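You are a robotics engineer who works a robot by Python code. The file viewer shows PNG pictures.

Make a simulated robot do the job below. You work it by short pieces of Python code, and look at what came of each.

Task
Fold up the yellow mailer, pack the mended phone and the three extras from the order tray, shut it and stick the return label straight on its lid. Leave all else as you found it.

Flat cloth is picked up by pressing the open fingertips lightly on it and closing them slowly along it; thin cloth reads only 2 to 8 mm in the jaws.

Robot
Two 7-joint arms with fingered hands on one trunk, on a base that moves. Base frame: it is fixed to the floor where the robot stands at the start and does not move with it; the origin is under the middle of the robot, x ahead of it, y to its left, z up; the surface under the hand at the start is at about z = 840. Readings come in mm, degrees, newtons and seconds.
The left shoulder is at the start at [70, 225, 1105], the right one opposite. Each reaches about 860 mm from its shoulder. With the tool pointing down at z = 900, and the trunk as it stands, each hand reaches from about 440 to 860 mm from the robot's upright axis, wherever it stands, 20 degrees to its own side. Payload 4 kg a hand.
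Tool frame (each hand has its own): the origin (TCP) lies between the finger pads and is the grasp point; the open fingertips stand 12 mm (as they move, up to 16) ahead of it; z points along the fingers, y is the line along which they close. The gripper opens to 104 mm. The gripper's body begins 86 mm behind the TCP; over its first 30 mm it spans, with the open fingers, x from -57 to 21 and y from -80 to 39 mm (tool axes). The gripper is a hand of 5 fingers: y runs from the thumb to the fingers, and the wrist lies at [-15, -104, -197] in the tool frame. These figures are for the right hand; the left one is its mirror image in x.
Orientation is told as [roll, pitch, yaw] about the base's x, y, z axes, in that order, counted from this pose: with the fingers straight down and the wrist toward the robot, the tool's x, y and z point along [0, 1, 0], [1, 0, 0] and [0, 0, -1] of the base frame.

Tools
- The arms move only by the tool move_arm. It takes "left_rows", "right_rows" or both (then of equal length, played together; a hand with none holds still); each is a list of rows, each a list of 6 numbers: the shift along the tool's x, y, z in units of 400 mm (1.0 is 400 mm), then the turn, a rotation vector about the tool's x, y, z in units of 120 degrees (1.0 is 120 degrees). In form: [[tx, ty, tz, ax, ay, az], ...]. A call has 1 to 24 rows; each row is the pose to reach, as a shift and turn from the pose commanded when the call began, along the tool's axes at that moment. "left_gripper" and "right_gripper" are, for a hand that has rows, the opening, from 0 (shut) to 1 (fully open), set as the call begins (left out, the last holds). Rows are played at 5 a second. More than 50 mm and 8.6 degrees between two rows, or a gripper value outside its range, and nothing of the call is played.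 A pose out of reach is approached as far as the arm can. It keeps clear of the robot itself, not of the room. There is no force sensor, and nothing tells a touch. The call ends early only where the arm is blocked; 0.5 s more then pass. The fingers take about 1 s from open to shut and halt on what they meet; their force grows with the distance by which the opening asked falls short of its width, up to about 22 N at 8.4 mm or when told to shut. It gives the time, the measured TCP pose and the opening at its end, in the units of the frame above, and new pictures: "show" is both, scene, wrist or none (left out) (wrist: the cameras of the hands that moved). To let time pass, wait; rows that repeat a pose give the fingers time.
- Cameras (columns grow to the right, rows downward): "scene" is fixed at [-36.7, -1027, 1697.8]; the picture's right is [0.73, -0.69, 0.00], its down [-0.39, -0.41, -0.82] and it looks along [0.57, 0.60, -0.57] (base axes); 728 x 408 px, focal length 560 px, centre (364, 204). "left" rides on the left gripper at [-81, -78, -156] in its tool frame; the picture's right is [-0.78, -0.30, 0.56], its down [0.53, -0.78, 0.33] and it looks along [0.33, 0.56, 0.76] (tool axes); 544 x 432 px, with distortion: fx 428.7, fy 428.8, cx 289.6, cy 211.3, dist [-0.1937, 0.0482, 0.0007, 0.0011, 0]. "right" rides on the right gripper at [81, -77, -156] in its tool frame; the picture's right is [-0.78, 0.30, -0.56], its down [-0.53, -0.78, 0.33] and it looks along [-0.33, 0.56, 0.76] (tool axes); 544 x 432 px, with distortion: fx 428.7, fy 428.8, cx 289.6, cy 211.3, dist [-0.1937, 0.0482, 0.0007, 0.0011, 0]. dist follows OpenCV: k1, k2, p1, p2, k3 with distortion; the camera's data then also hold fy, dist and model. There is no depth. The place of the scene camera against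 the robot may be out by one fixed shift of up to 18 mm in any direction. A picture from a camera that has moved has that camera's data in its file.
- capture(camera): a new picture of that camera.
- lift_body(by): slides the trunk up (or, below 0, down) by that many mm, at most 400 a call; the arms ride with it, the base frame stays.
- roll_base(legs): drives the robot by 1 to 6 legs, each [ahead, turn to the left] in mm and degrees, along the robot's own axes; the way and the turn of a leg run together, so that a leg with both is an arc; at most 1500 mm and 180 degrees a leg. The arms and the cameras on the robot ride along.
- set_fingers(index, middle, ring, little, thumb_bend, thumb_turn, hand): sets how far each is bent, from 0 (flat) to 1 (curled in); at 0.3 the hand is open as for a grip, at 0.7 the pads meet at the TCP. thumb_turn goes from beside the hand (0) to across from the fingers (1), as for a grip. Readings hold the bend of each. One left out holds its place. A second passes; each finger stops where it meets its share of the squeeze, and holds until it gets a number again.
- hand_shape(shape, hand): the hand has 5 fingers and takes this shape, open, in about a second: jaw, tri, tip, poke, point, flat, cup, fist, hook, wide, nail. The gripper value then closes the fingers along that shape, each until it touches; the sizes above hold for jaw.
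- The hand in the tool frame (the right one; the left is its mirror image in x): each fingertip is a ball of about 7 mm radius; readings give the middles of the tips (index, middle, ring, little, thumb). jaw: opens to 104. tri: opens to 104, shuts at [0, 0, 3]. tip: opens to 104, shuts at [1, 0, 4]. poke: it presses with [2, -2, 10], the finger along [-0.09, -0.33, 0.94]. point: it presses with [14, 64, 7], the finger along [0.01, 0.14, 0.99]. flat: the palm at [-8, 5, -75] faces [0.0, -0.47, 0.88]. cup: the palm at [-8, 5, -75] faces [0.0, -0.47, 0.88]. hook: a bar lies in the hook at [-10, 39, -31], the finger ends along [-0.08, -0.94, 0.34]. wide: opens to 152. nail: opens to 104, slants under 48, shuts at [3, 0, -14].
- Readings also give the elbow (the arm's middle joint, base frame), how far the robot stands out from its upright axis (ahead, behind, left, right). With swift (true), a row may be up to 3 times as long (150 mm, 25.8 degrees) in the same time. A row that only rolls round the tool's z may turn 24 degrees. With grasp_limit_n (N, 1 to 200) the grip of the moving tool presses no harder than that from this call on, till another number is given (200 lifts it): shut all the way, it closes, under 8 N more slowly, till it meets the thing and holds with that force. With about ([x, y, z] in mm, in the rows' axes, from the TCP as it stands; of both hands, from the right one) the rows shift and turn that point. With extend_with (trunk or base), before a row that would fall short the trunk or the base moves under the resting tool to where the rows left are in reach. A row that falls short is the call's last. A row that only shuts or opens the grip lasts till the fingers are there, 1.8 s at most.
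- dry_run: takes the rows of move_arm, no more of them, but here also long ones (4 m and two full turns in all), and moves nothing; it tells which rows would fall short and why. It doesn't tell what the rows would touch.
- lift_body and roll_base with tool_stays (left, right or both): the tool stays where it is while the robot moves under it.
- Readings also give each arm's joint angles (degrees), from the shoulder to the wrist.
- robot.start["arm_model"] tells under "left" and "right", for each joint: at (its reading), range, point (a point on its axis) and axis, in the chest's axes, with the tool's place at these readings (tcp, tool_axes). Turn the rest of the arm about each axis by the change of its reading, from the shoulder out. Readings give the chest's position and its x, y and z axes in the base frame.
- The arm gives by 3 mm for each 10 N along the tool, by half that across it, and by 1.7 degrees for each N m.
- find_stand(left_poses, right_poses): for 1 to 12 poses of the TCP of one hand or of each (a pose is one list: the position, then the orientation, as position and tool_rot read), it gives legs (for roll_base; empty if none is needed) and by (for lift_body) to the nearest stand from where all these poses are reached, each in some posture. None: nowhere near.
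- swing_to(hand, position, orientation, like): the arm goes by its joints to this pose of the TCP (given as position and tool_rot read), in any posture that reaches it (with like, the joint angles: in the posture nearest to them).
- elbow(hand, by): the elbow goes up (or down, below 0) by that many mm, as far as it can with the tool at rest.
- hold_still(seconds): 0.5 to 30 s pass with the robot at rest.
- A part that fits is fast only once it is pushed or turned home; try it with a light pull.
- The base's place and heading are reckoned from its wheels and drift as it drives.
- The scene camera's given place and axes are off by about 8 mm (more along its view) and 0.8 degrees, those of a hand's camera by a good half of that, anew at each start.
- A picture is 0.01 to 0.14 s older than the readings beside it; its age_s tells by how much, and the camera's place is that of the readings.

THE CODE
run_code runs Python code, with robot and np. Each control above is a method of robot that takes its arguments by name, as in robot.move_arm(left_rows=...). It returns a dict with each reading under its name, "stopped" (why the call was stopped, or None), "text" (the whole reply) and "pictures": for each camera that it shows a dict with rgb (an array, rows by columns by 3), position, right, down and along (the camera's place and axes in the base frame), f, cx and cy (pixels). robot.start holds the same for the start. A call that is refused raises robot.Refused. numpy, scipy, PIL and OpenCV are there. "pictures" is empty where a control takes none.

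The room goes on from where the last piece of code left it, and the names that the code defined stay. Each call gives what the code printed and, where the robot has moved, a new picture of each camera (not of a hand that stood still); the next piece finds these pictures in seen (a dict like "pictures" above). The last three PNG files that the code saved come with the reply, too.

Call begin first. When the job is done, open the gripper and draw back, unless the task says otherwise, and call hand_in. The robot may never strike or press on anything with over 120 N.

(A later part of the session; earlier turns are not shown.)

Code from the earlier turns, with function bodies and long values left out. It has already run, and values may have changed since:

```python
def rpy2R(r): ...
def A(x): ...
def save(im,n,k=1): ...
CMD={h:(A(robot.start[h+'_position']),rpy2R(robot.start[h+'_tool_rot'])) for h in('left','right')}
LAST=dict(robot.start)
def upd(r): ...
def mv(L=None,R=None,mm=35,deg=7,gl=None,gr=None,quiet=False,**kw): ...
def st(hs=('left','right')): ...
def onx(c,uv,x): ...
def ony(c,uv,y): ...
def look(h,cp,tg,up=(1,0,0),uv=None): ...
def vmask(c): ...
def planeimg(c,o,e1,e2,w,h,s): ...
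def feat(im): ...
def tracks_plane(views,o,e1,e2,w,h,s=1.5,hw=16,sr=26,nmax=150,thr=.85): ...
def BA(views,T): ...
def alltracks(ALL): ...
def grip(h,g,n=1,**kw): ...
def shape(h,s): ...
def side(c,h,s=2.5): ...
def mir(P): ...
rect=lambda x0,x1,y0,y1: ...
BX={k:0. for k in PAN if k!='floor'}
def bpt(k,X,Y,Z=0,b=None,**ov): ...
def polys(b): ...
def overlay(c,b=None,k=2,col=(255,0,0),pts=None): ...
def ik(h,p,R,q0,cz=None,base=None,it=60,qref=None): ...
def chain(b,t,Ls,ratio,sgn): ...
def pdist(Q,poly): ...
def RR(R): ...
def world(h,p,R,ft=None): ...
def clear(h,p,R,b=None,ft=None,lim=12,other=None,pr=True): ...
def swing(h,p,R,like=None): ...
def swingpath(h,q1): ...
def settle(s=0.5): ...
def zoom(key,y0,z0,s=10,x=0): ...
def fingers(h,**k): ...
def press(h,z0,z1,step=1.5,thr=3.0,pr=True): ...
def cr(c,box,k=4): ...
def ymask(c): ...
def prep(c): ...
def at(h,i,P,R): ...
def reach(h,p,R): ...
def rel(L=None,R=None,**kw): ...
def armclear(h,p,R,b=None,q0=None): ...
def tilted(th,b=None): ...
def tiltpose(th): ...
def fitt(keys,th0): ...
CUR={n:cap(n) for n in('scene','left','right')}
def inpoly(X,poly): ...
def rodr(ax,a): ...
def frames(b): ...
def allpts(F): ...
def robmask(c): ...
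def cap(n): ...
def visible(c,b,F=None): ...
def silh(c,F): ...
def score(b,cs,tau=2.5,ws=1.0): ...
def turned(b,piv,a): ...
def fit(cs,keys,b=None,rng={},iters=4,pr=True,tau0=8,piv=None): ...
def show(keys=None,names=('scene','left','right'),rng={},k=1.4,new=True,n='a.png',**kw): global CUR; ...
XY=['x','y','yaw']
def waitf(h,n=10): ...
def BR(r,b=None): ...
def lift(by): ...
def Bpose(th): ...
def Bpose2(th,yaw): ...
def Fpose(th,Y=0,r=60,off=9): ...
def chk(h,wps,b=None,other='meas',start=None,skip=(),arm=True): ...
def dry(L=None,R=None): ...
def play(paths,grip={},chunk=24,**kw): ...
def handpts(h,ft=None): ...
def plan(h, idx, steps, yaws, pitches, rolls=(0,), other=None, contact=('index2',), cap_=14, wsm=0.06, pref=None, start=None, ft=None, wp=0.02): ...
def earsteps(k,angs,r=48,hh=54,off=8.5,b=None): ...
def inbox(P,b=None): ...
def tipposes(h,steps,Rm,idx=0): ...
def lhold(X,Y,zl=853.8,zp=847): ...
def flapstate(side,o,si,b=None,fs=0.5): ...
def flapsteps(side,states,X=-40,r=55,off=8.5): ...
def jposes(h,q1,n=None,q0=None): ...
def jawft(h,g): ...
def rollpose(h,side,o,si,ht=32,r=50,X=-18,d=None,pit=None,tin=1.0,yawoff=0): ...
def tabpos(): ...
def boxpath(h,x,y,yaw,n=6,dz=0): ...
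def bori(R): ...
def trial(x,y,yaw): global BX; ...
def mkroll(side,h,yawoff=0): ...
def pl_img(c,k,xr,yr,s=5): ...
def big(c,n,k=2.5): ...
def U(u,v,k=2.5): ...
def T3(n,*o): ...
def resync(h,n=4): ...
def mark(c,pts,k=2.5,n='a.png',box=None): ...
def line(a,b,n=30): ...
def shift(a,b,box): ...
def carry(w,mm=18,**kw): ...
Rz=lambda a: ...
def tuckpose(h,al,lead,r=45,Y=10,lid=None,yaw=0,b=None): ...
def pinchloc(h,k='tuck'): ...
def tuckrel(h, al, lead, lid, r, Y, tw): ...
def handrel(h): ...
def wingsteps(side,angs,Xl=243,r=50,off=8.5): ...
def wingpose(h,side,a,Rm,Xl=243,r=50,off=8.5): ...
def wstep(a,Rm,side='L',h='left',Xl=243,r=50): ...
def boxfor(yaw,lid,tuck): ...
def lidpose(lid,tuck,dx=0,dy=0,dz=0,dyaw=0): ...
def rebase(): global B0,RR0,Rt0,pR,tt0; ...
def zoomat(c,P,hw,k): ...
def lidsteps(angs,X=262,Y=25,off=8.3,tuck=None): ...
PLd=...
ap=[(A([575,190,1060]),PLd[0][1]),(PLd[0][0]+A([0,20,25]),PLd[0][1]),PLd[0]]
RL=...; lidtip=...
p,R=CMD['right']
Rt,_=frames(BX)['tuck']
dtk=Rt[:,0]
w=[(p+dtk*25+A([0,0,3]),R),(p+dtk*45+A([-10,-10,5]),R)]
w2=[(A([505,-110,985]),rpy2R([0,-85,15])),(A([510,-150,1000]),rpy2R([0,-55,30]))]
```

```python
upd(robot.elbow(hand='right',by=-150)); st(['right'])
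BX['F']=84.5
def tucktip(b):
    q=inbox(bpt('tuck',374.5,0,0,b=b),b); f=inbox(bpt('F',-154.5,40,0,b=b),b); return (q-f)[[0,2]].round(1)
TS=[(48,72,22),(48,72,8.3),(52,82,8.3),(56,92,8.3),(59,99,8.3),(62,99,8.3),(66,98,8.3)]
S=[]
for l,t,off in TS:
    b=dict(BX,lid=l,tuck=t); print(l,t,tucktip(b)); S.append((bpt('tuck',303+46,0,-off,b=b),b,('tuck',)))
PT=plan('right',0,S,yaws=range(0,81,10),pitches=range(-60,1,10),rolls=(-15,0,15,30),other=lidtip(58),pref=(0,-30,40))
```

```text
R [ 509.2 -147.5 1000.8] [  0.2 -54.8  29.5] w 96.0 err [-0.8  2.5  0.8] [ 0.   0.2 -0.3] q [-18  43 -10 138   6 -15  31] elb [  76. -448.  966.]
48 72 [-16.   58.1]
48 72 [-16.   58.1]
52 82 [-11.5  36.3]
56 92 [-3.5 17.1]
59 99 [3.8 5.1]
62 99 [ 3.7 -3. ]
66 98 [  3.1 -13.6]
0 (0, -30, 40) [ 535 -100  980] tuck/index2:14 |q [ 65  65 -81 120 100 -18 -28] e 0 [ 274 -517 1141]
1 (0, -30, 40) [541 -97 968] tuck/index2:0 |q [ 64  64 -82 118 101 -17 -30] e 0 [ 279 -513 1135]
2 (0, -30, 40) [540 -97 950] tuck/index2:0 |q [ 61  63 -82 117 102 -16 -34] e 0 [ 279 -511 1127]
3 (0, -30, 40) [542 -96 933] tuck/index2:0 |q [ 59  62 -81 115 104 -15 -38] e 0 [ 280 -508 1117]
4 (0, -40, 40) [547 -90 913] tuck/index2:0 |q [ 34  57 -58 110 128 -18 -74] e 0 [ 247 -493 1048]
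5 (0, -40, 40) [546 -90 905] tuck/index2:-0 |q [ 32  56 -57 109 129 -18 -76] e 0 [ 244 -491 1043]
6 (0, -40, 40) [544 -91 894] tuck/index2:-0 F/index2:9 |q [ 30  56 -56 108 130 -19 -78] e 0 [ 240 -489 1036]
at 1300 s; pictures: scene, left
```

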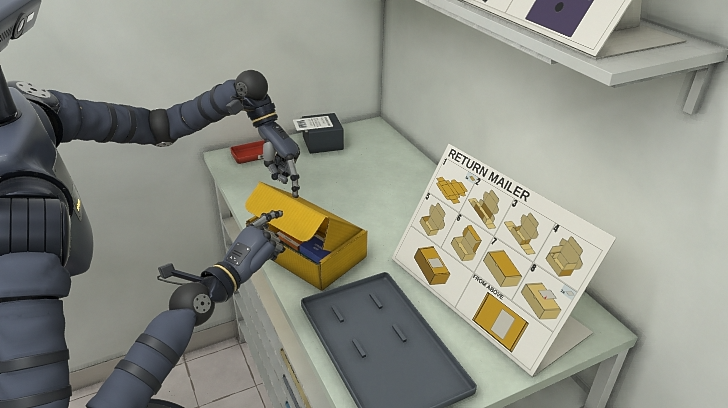

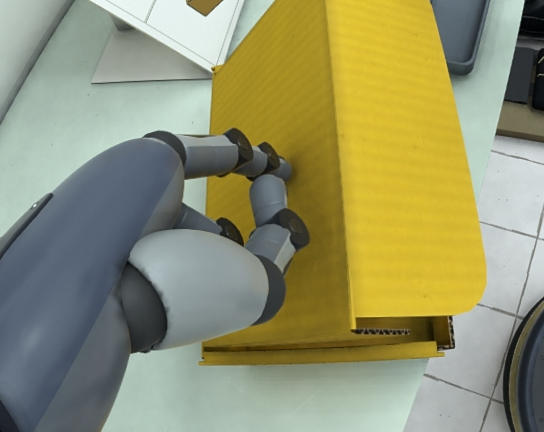

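```python
mv(L=lidtip(54),mm=5); settle()
BX['lid']=54; show(XY+['B','lid','tuck'],n='b.png')
RT=BR([0,-33,48])
def tucktipose(l,t,off=8.3,r=46,Y=0): return at('right',0,bpt('tuck',303+r,Y,-off,lid=l,tuck=t),RT)
w=[tucktipose(BX['lid'],BX['tuck'],40),tucktipose(BX['lid'],BX['tuck'],18)]
chk('right',w)
for l,t in((56,85),(59,99),(66,98)): clear('right',*tucktipose(l,t),b=dict(BX,lid=l,tuck=t),other=lidtip(l),lim=15)
if dry(R=w+[tucktipose(59,99),tucktipose(66,98)]):
    carry(w,mm=15); resync('right',2); st()
    show(XY+['B','F','lid','tuck'])
```

```text
L [577.5  64.3 996. ] [-15.    9.7 -46.6] w 96.1 err [1.6 1.1 1.3] [-0.2 -0.2  0.3] q [ 56  26 -43  98  70 -92  13] elb [ 387.  360. 1047.]
fit {'x': 628.0, 'y': -9.5, 'yaw': 23.5, 'B': 92.3, 'lid': 52.2, 'tuck': 73.8}
chk r tuck/index2:10@[ 538 -101  959] ikerr 0 elbv -480 q [ 101   58 -130  112   24   19   52]
   r [544.8 -98.1 933. ] tuck/index2:0
   r [551.1 -95.4 917.7] tuck/index2:0
   r [548.  -96.8 898.9] tuck/index2:-0 F/index2:8
dry: every row is in reach
R [ 524.9 -105.8  974.6] [  0.3 -33.   71.3] w 96.0 err [-0.5  0.8 -1.6] [ 0.1  0.2 -0.1] q [ 105   60 -132  116   21   18   56] elb [ 306. -503. 1238.]
R [ 537.3 -102.1  958.3] [  0.3 -33.   71.3] w 96.0 err [-0.5 -0.9 -0.6] [ 0.1  0.2 -0.1] q [ 100   58 -129  113   22   18   53] elb [ 318. -498. 1223.]
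resync right [-1.3 -0.2 -0.4] [0.7 0.1 0.2] [ 0.   0.1 -0.3]
L [577.4  64.2 995.7] [-15.    9.8 -46.6] w 95.9 err [1.5 1.  1. ] [-0.1 -0.1  0.3] q [ 56  26 -43  98  70 -92  13] elb [ 389.  360. 1049.]
R [ 538.7 -101.6  958.9] [  0.2 -33.   71.6] w 96.0 err [ 0.9 -0.4 -0. ] [0.1 0.2 0.2] q [ 100   58 -129  112   22   19   54] elb [ 321. -496. 1228.]
fit {'x': 628.8, 'y': -9.2, 'yaw': 23.7, 'B': 92.8, 'F': 84.0, 'lid': 51.8, 'tuck': 73.4}
at 1309 s; pictures: scene, right, left, b.png, a.png
```

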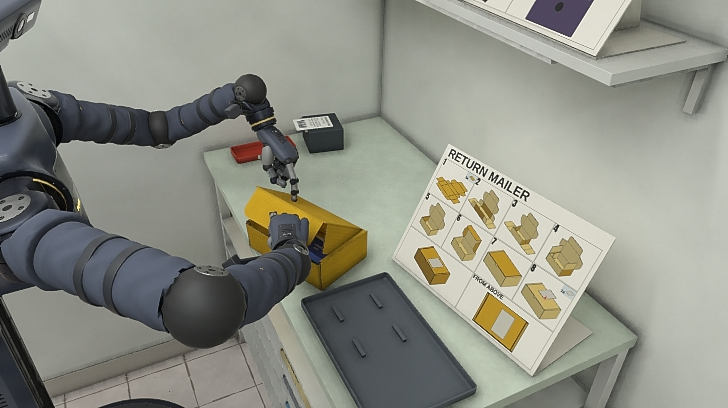

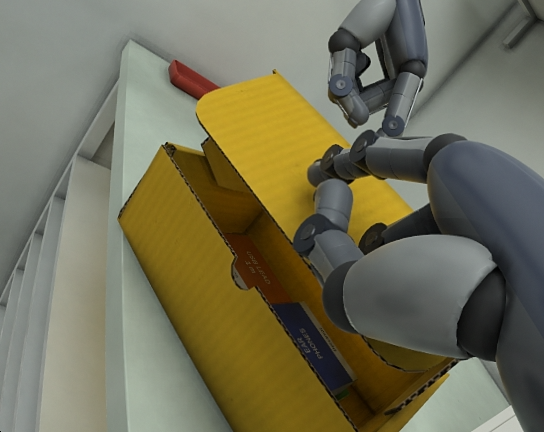

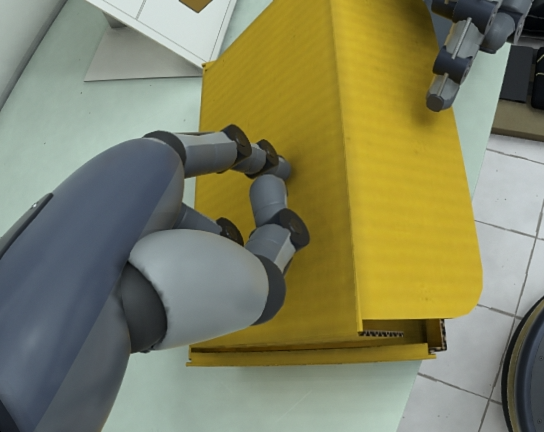

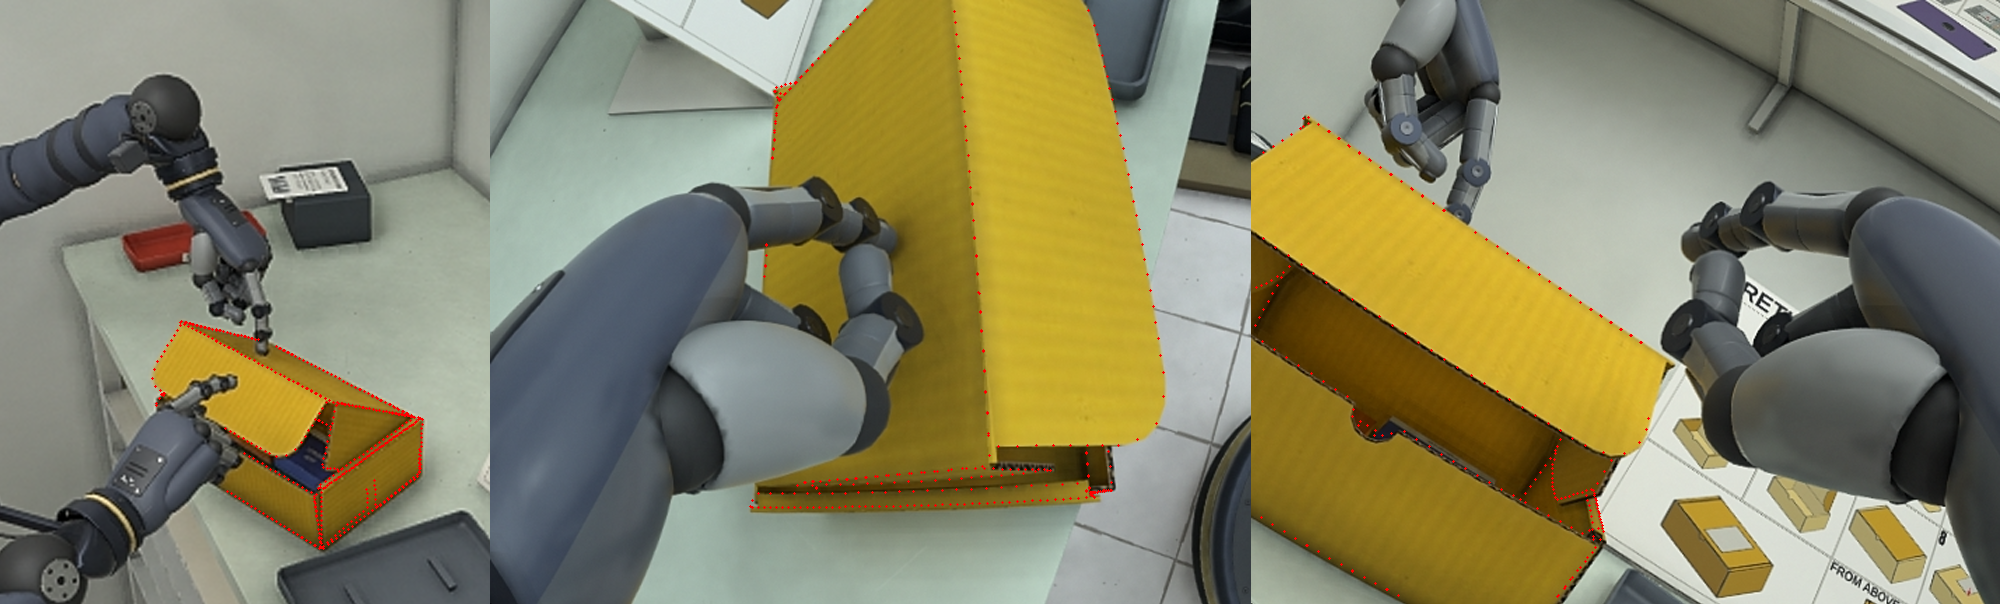

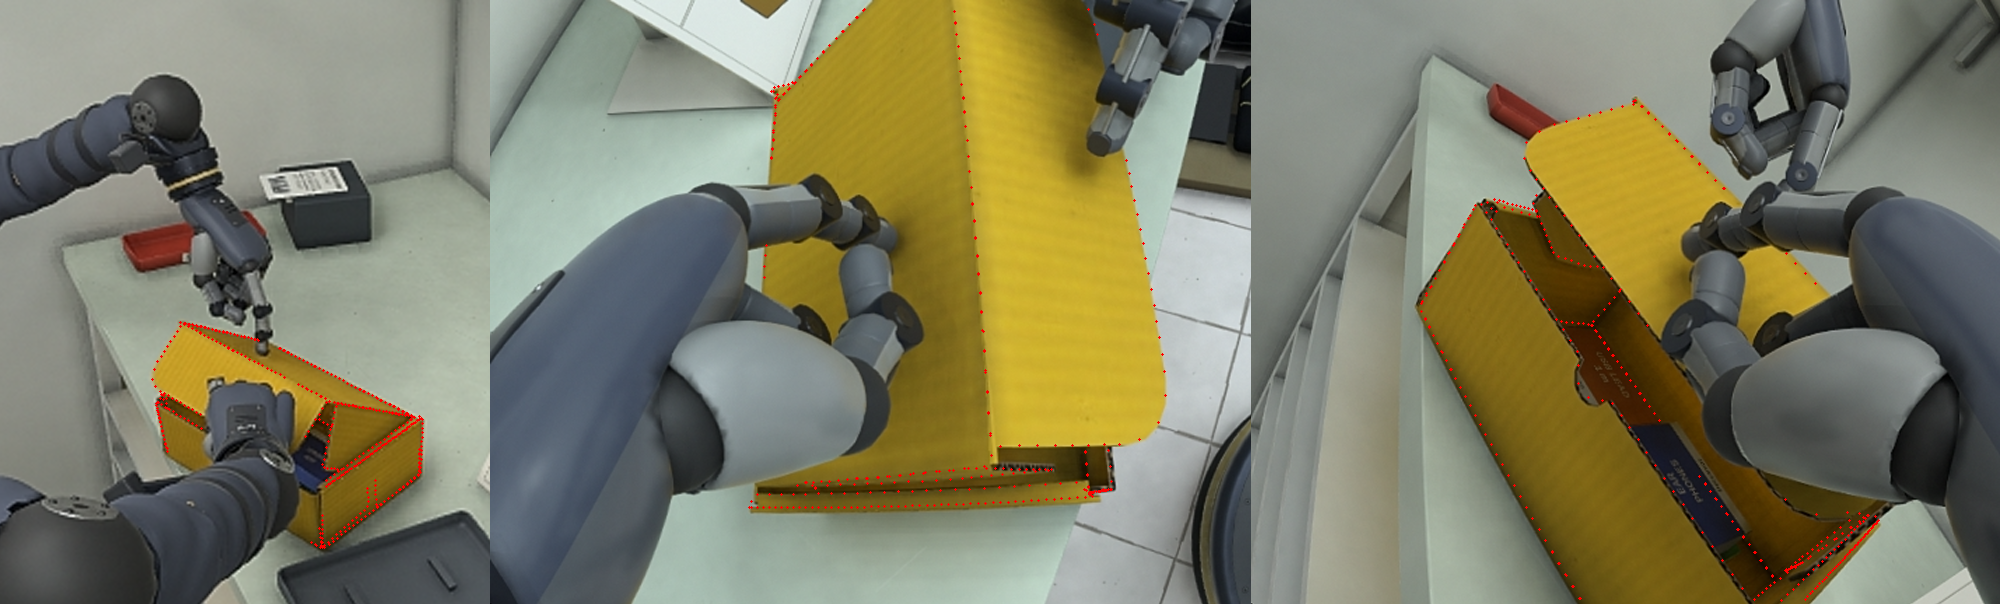

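```python
def both(seq,mm=4):
    mv(L=[lidtip(l) for l,t in seq],R=[tucktipose(l,t) for l,t in seq],mm=mm,quiet=True); settle(); st()
both([(52.5,74),(54,83),(55.5,92)])
BX.update(lid=55.5,tuck=92); show(XY+['B','F','lid','tuck'],rng={'tuck':(75,100),'lid':(48,64)}); print(tucktip(BX))
```

```text
L [572.3  62.3 990.4] [-15.1   9.9 -46.7] w 0.0 err [-0.   0.  -0.1] [-0.1  0.   0.2] q [ 56  26 -43  99  70 -91  13] elb [ 384.  361. 1045.]
R [548.3 -95.8 929.3] [  0.  -33.1  71.9] w 96.1 err [-0.5  0.9  0.4] [ 0.1 -0.   0.4] q [  93   55 -125  107   23   20   50] elb [ 334. -487. 1203.]
fit {'x': 628.0, 'y': -10.2, 'yaw': 23.9, 'B': 93.4, 'F': 83.4, 'lid': 54.5, 'tuck': 88.6}
[-7.8 19.1]
at 1312 s; pictures: scene, right, left, a.png
```

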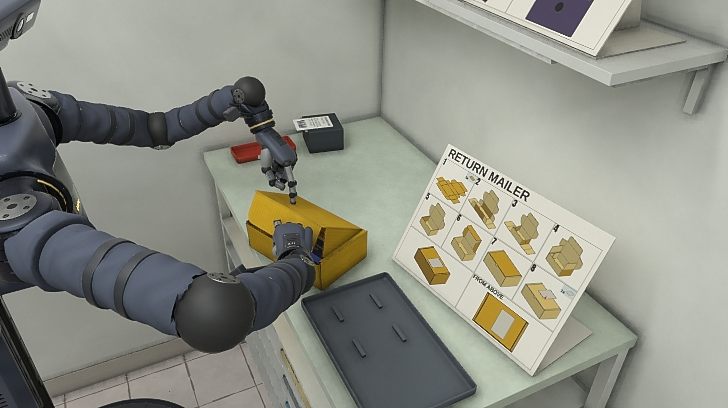

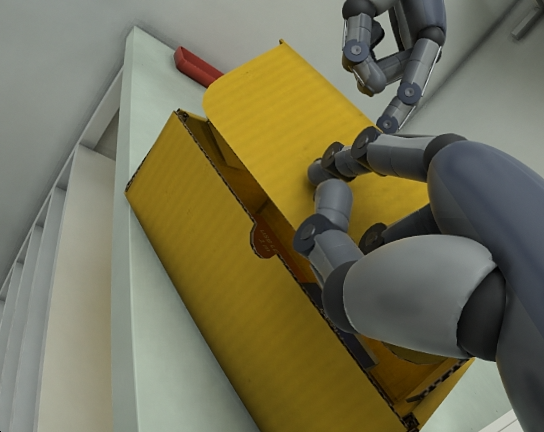

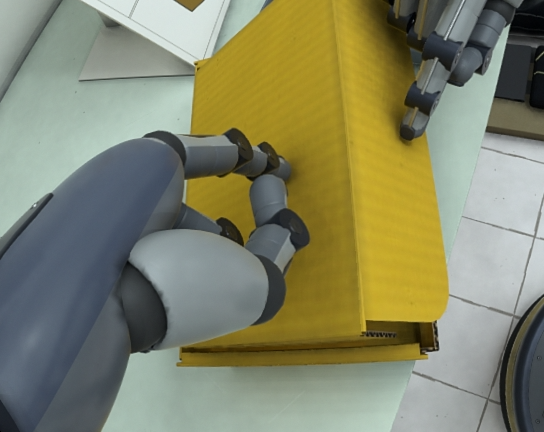

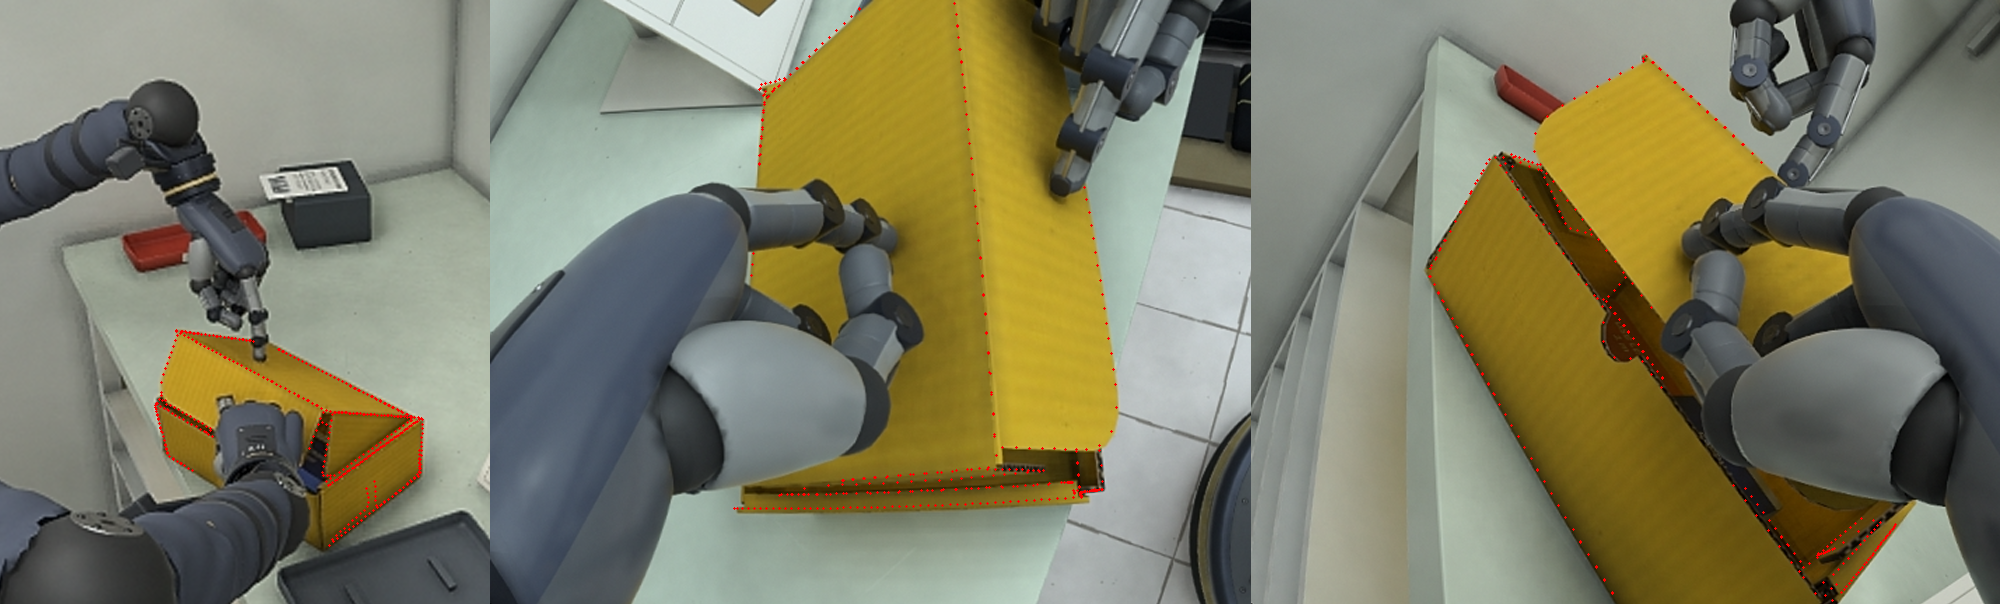

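```python
def contact(h,k):
    p,R=CMD[h]; tip=p+R@A(LAST[h+'_fingertips'][0]); Rk,t=frames(BX)[k]; return Rk.T@(tip-t)
cL=contact('left','lid'); cR=contact('right','tuck'); print(cL,cR)
def go2(seq,mm=3):
    Ls=[];Rs=[]
    for B_,l,t in seq:
        b=dict(BX,B=B_,lid=l,tuck=t); print((B_,l,t),tucktip(b))
        Ls.append(at('left',0,bpt('lid',*cL,b=b),RL)); Rs.append(at('right',0,bpt('tuck',*cR,b=b),RT))
    mv(L=Ls,R=Rs,mm=mm,quiet=True); settle(); st(); BX.update(b)
go2([(92.5,56.5,94),(91.5,58.5,98)])
show(XY+['B','F','lid','tuck'],rng={'tuck':(88,105),'lid':(52,64)}); print(tucktip(BX))
save(np.hstack([zoomat(CUR['left'],bpt('F',-154.5,60,0),80,5),zoomat(CUR['right'],bpt('F',-154.5,40,0),80,5)]),'b.png')
```

```text
[260.5  25.6  -8.5] [347.    0.7  -5. ]
(92.5, 56.5, 94) [-1.1 12.7]
(91.5, 58.5, 98) [4.6 7.9]
L [571.4  62.5 988.1] [-15.1   9.8 -46.6] w 96.0 err [-1.2  0.   0.7] [-0.2 -0.1  0.3] q [ 55  27 -43  99  70 -91  13] elb [ 387.  361. 1044.]
R [555.  -93.4 919.7] [  0.  -33.1  71.9] w 0.1 err [-0.2  0.5  0.4] [ 0.1 -0.   0.4] q [  91   54 -124  105   24   21   49] elb [ 338. -481. 1196.]
fit {'x': 631.7, 'y': -7.5, 'yaw': 23.8, 'B': 91.6, 'F': 84.3, 'lid': 58.9, 'tuck': 94.1}
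[-1.2  8.6]
at 1314 s; pictures: scene, right, left, a.png, b.png
```

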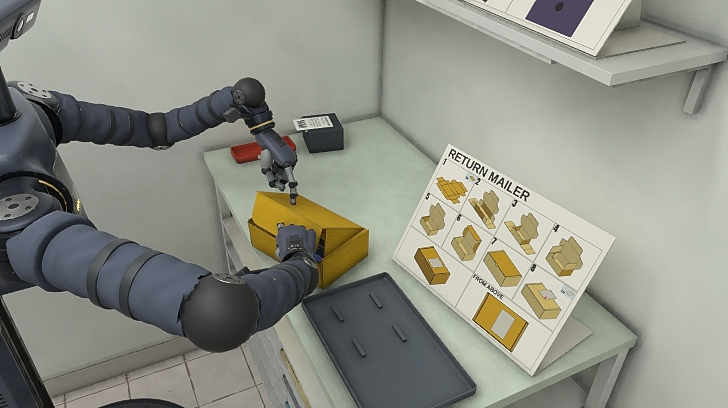

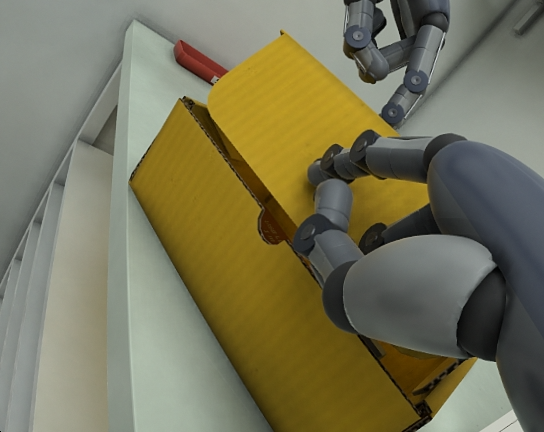

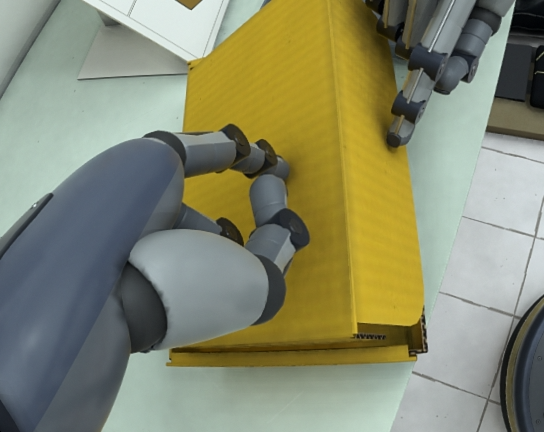

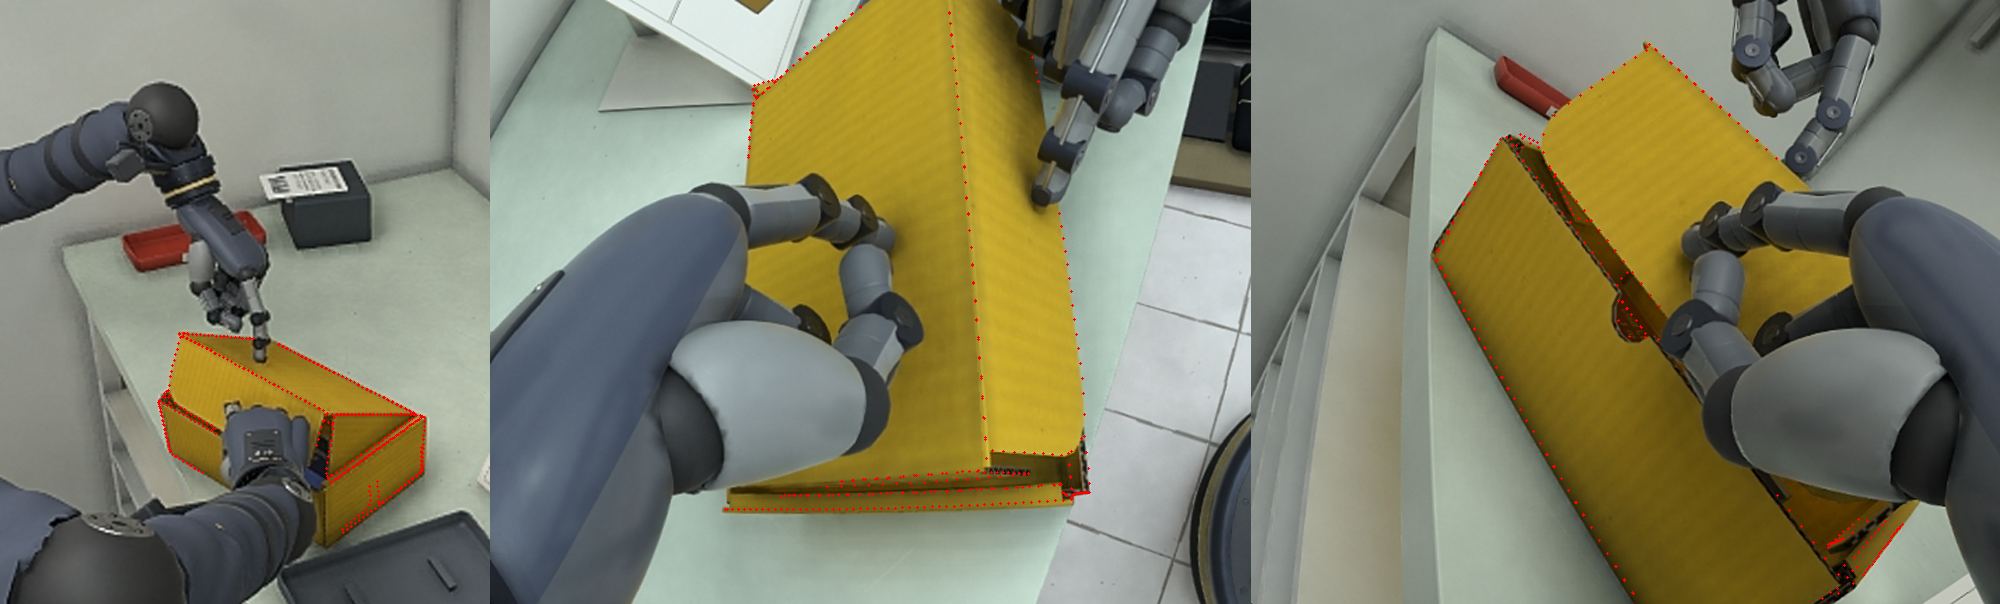

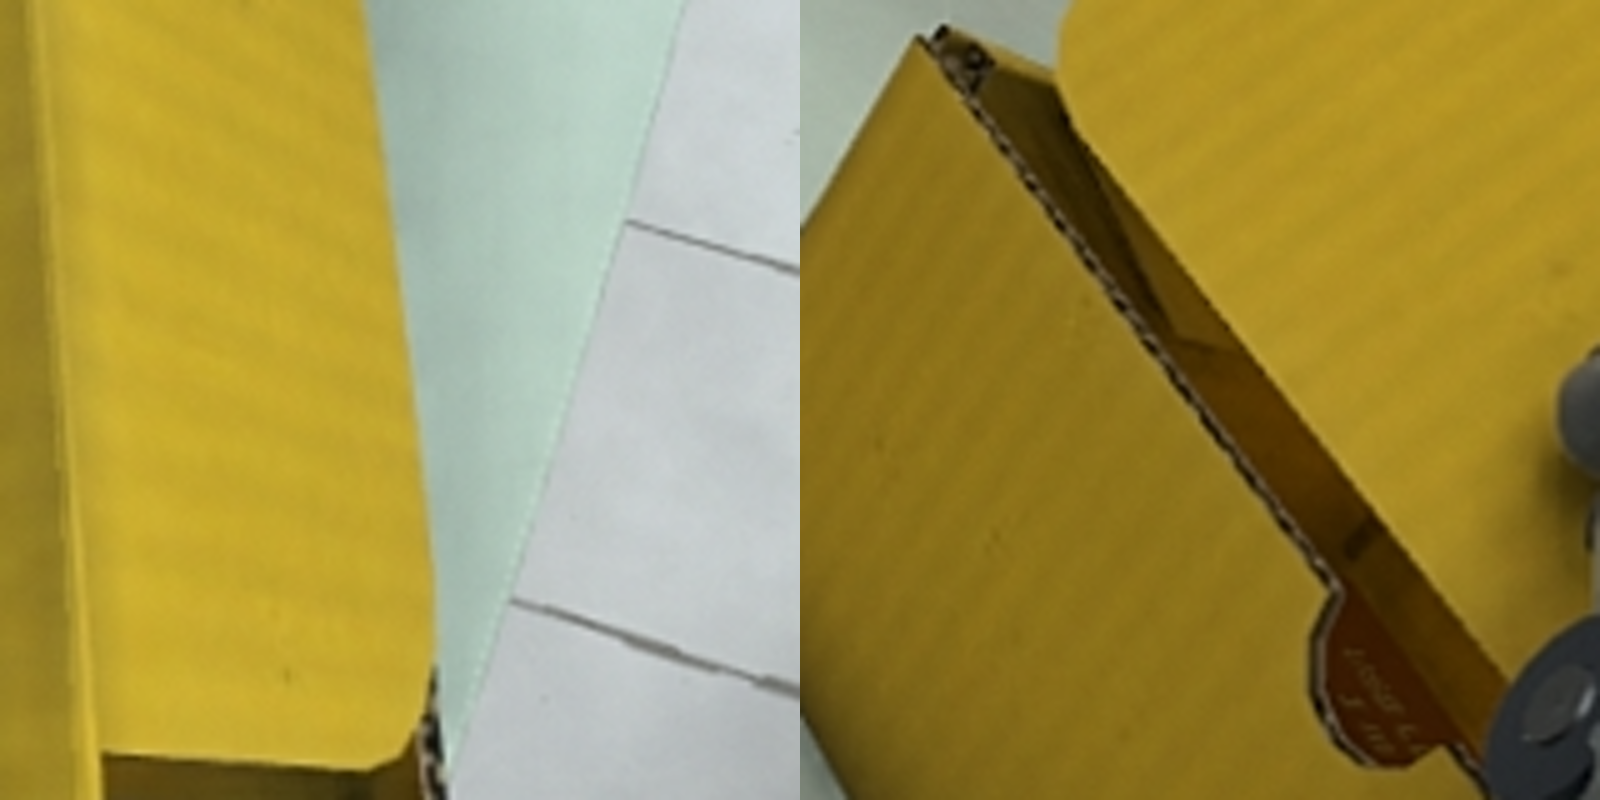

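```python
cL=contact('left','lid'); cR=contact('right','tuck'); print(cL,cR)
go2([(91.6,59.7,98.5)],mm=2)
show(XY+['B','F','lid','tuck'],rng={'tuck':(88,105),'lid':(52,64)}); print(tucktip(BX))
save(np.hstack([zoomat(CUR['left'],bpt('F',-154.5,60,0),80,5),zoomat(CUR['right'],bpt('F',-154.5,40,0),80,5)]),'b.png')
```

```text
[264.9  24.3  -8.7] [349.    0.2  -4.9]
(91.6, 59.7, 98.5) [3.7 4. ]
L [571.6  61.7 985.5] [-15.1   9.8 -46.6] w 0.0 err [-0.  -0.3 -0.4] [-0.2 -0.1  0.3] q [ 55  27 -43  99  69 -91  13] elb [ 385.  359. 1043.]
R [557.2 -91.7 916. ] [  0.1 -33.2  72. ] w 96.1 err [-0.3  1.1  0.7] [0.2 0.  0.5] q [  90   53 -124  104   24   21   49] elb [ 340. -482. 1194.]
fit {'x': 631.5, 'y': -6.1, 'yaw': 23.6, 'B': 90.6, 'F': 85.6, 'lid': 61.6, 'tuck': 95.7}
[0.1 2.8]
at 1315 s; pictures: scene, right, left, a.png, b.png
```

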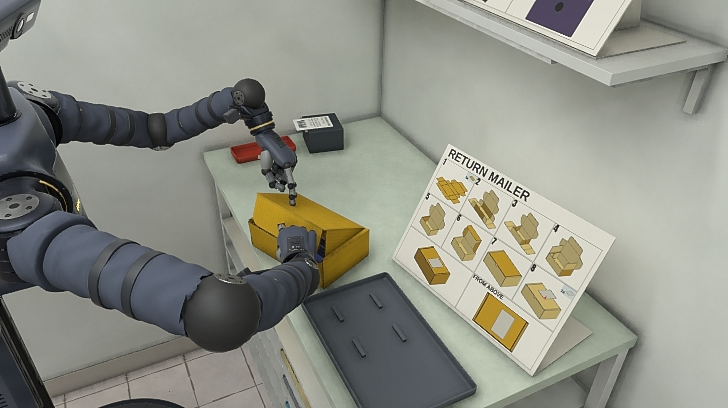

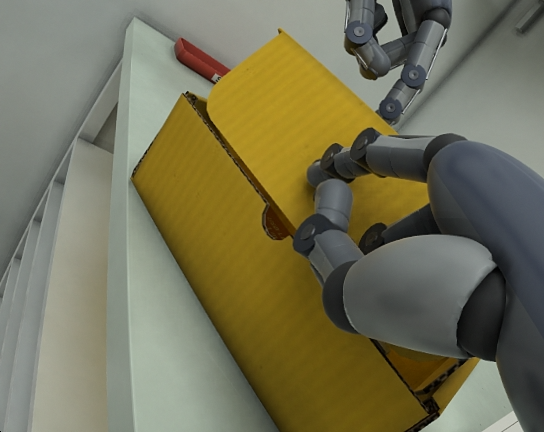

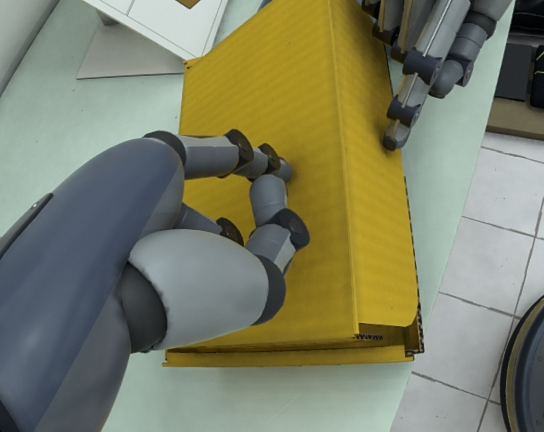

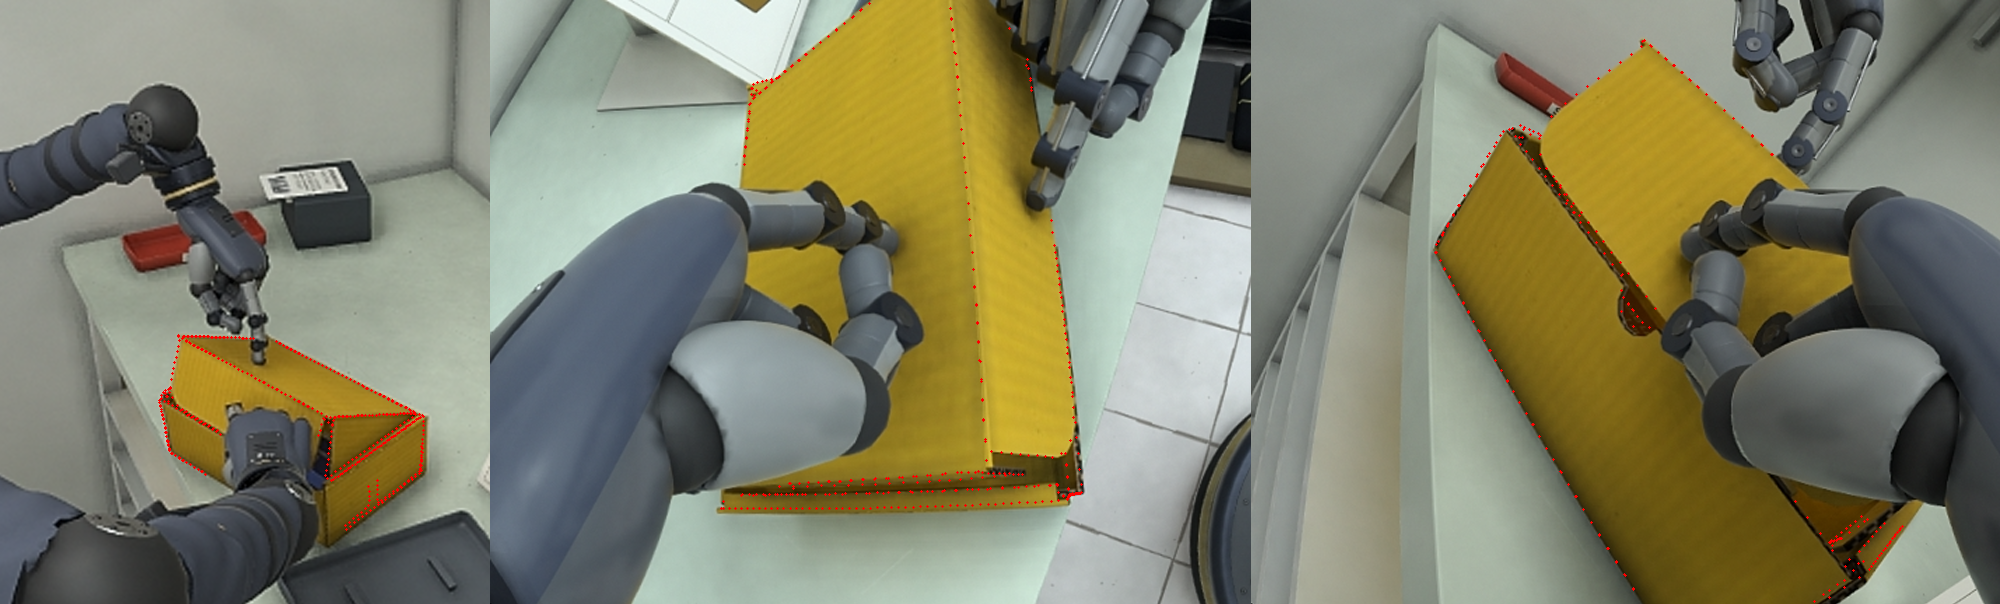

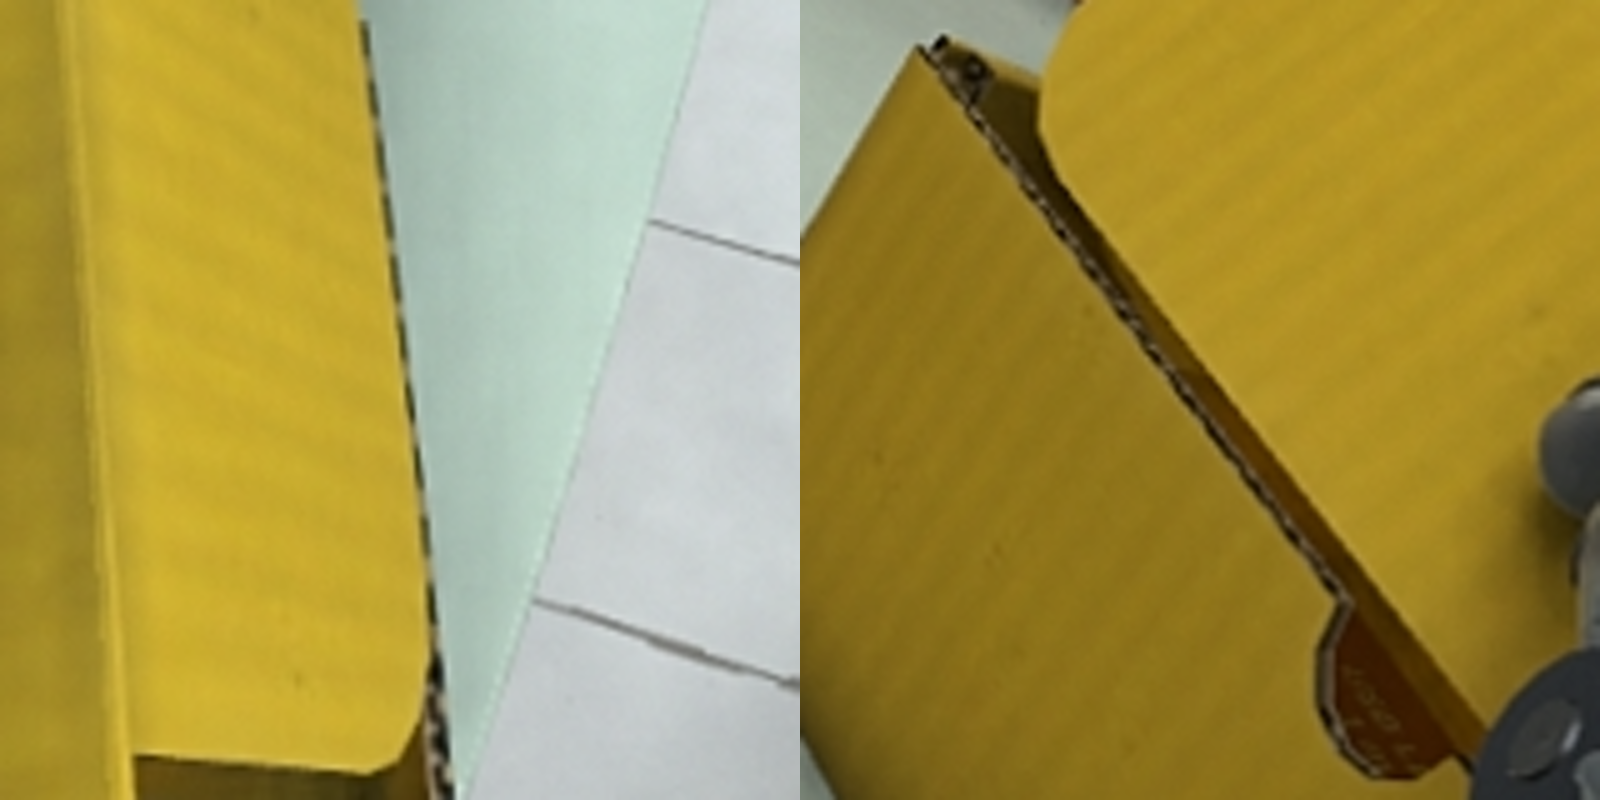

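```python
Xb=BR([0,0,0])@[0,1,0]; Yb=BR([0,0,0])@[1,0,0]
print('cam in box',inbox(CUR['left']['position']) if 'position' in CUR['left'] else CUR['left'].keys())
mv(R=(CMD['right'][0]+Xb*3,None),mm=2,quiet=True); settle(); st()
show(XY+['B','F','lid','tuck'],rng={'tuck':(88,105),'lid':(52,66)}); print(tucktip(BX))
save(np.hstack([zoomat(CUR['left'],bpt('F',-154.5,60,0),80,5),zoomat(CUR['right'],bpt('F',-154.5,40,0),80,5)]),'b.png')
```

```text
cam in box [-81.2 117.2 324.6]
L [572.   61.7 985.8] [-15.    9.7 -46.5] w 0.0 err [ 0.4 -0.3 -0.1] [-0.2 -0.2  0.4] q [ 55  27 -43  99  69 -91  13] elb [ 385.  359. 1043.]
R [560.5 -92.6 915.7] [  0.1 -33.2  72. ] w 96.1 err [ 0.2 -1.   0.4] [0.2 0.  0.5] q [  90   53 -124  104   24   21   49] elb [ 343. -478. 1193.]
fit {'x': 635.9, 'y': -4.0, 'yaw': 24.7, 'B': 89.9, 'F': 88.0, 'lid': 62.7, 'tuck': 93.5}
[-4.9  2.3]
at 1316 s; pictures: scene, right, a.png, b.png
```

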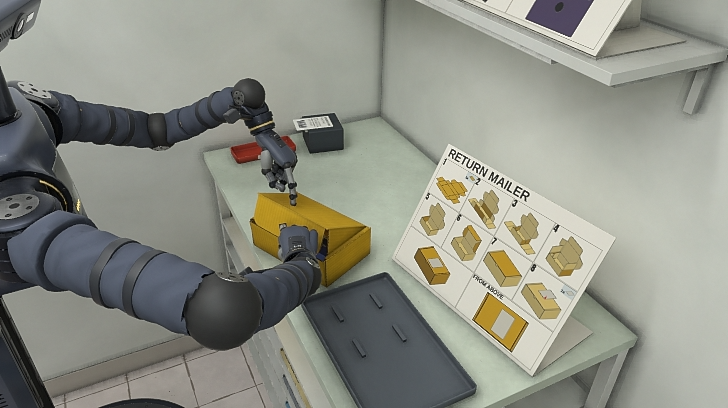

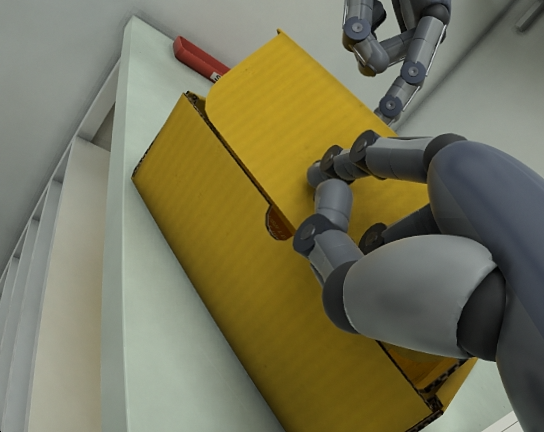

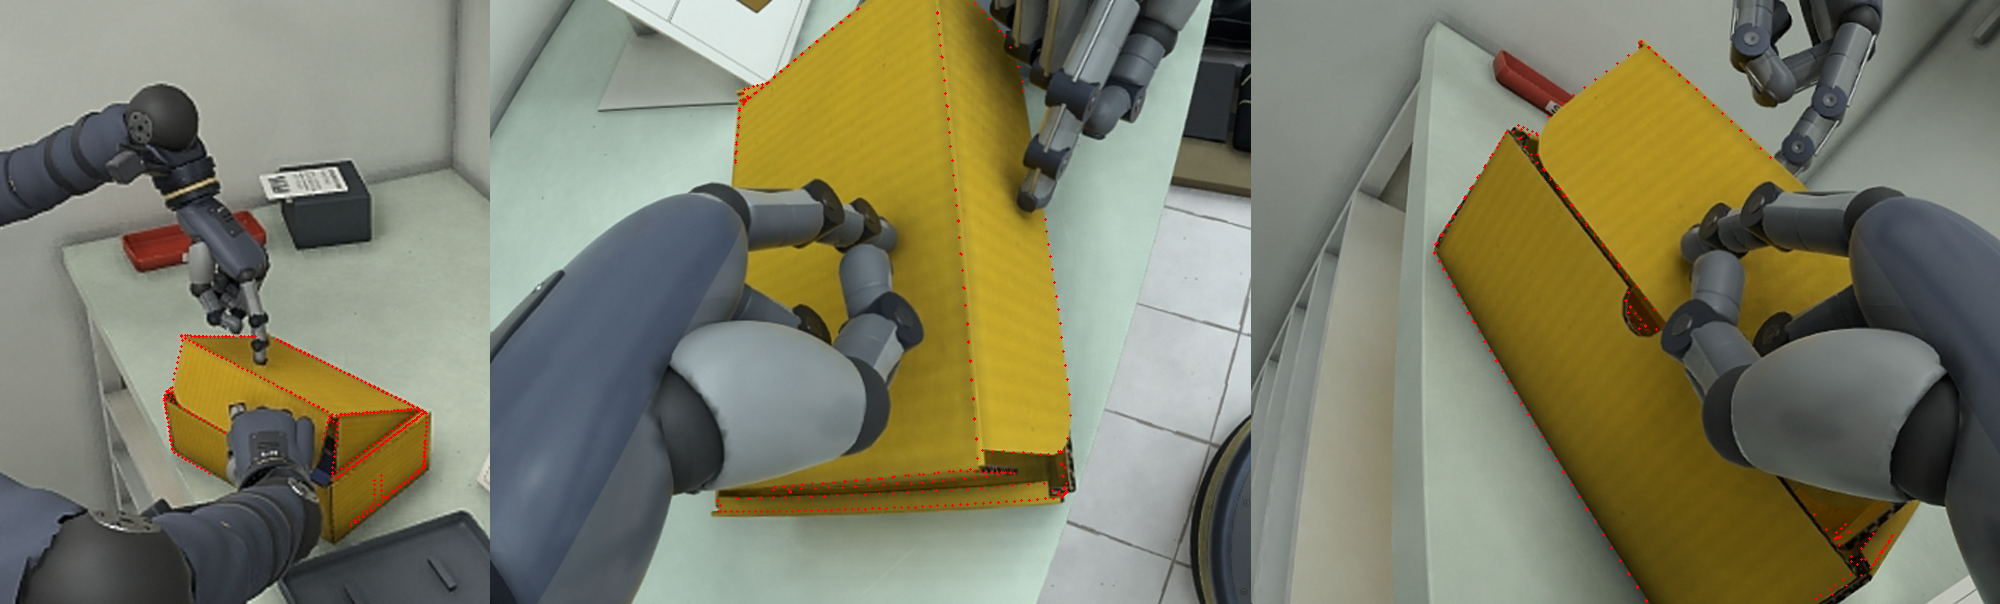

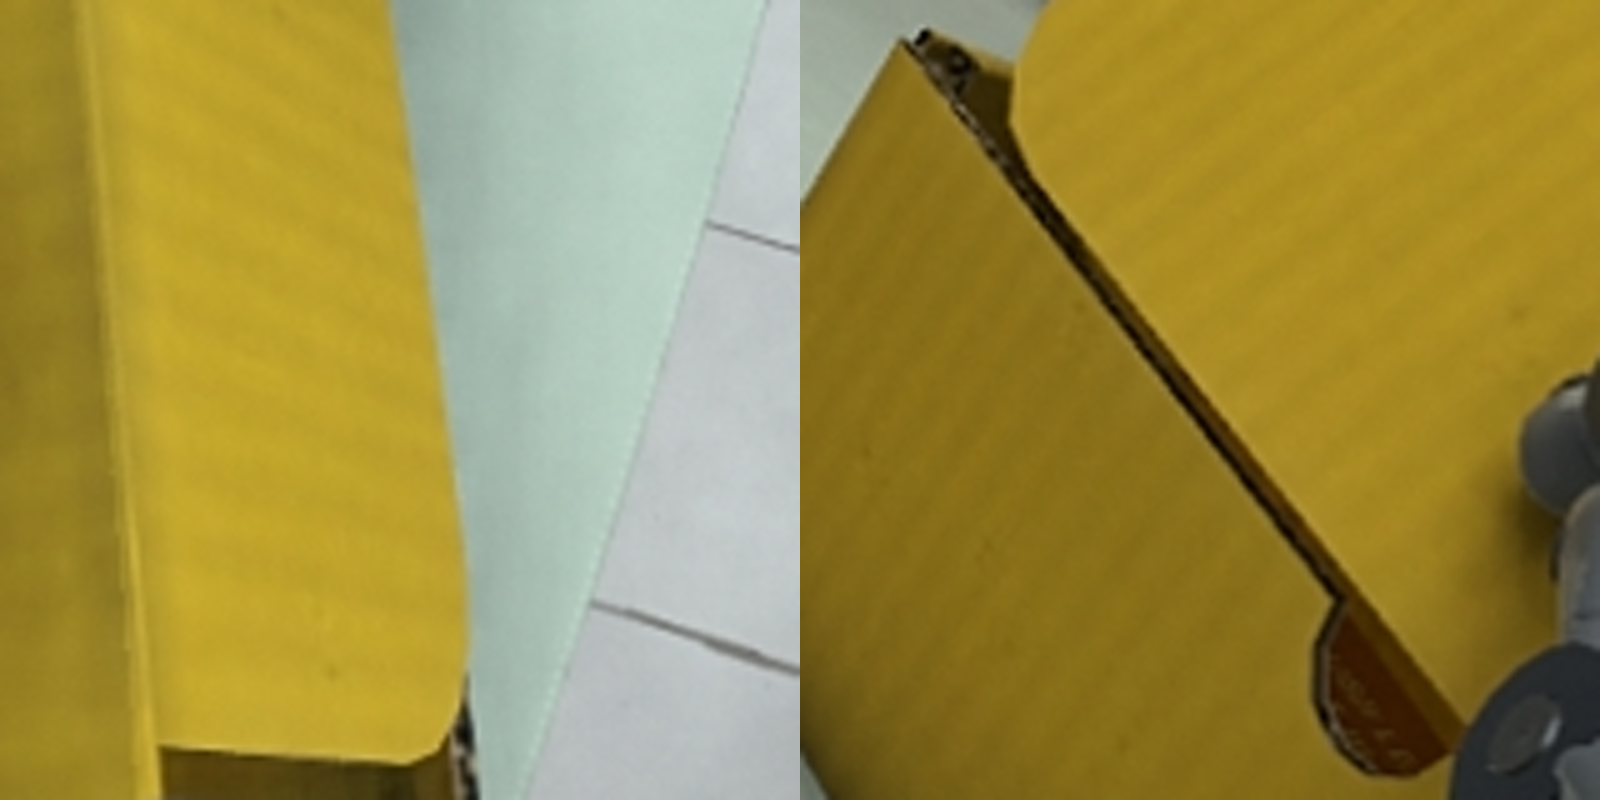

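```python
cL=contact('left','lid'); cR=contact('right','tuck'); print(cL,cR)
BX['F']=85
l=BX['lid']
mv(R=[at('right',0,bpt('tuck',cR[0],0,z,tuck=t),RT) for t,z in((85,-5),(75,-7),(70,-14))],mm=4,quiet=True)
mv(L=at('left',0,bpt('lid',cL[0],cL[1],cL[2],lid=56),RL),mm=3,quiet=True); settle(1); BX.update(lid=56,tuck=73)
show(XY+['B','F','lid','tuck'],rng={'tuck':(65,90),'lid':(50,64)}); print(tucktip(BX)); print(contact('left','lid'),contact('right','tuck'))
```

```text
[270.8  23.3  -6.1] [347.9  -0.6  -6.2]
fit {'x': 638.8, 'y': -4.3, 'yaw': 24.8, 'B': 91.4, 'F': 84.4, 'lid': 55.1, 'tuck': 73.0}
[-20.2  36.2]
[269.8  22.6  -8. ] [363.6   2.3  -6.6]
at 1321 s; pictures: scene, right, left, a.png
```

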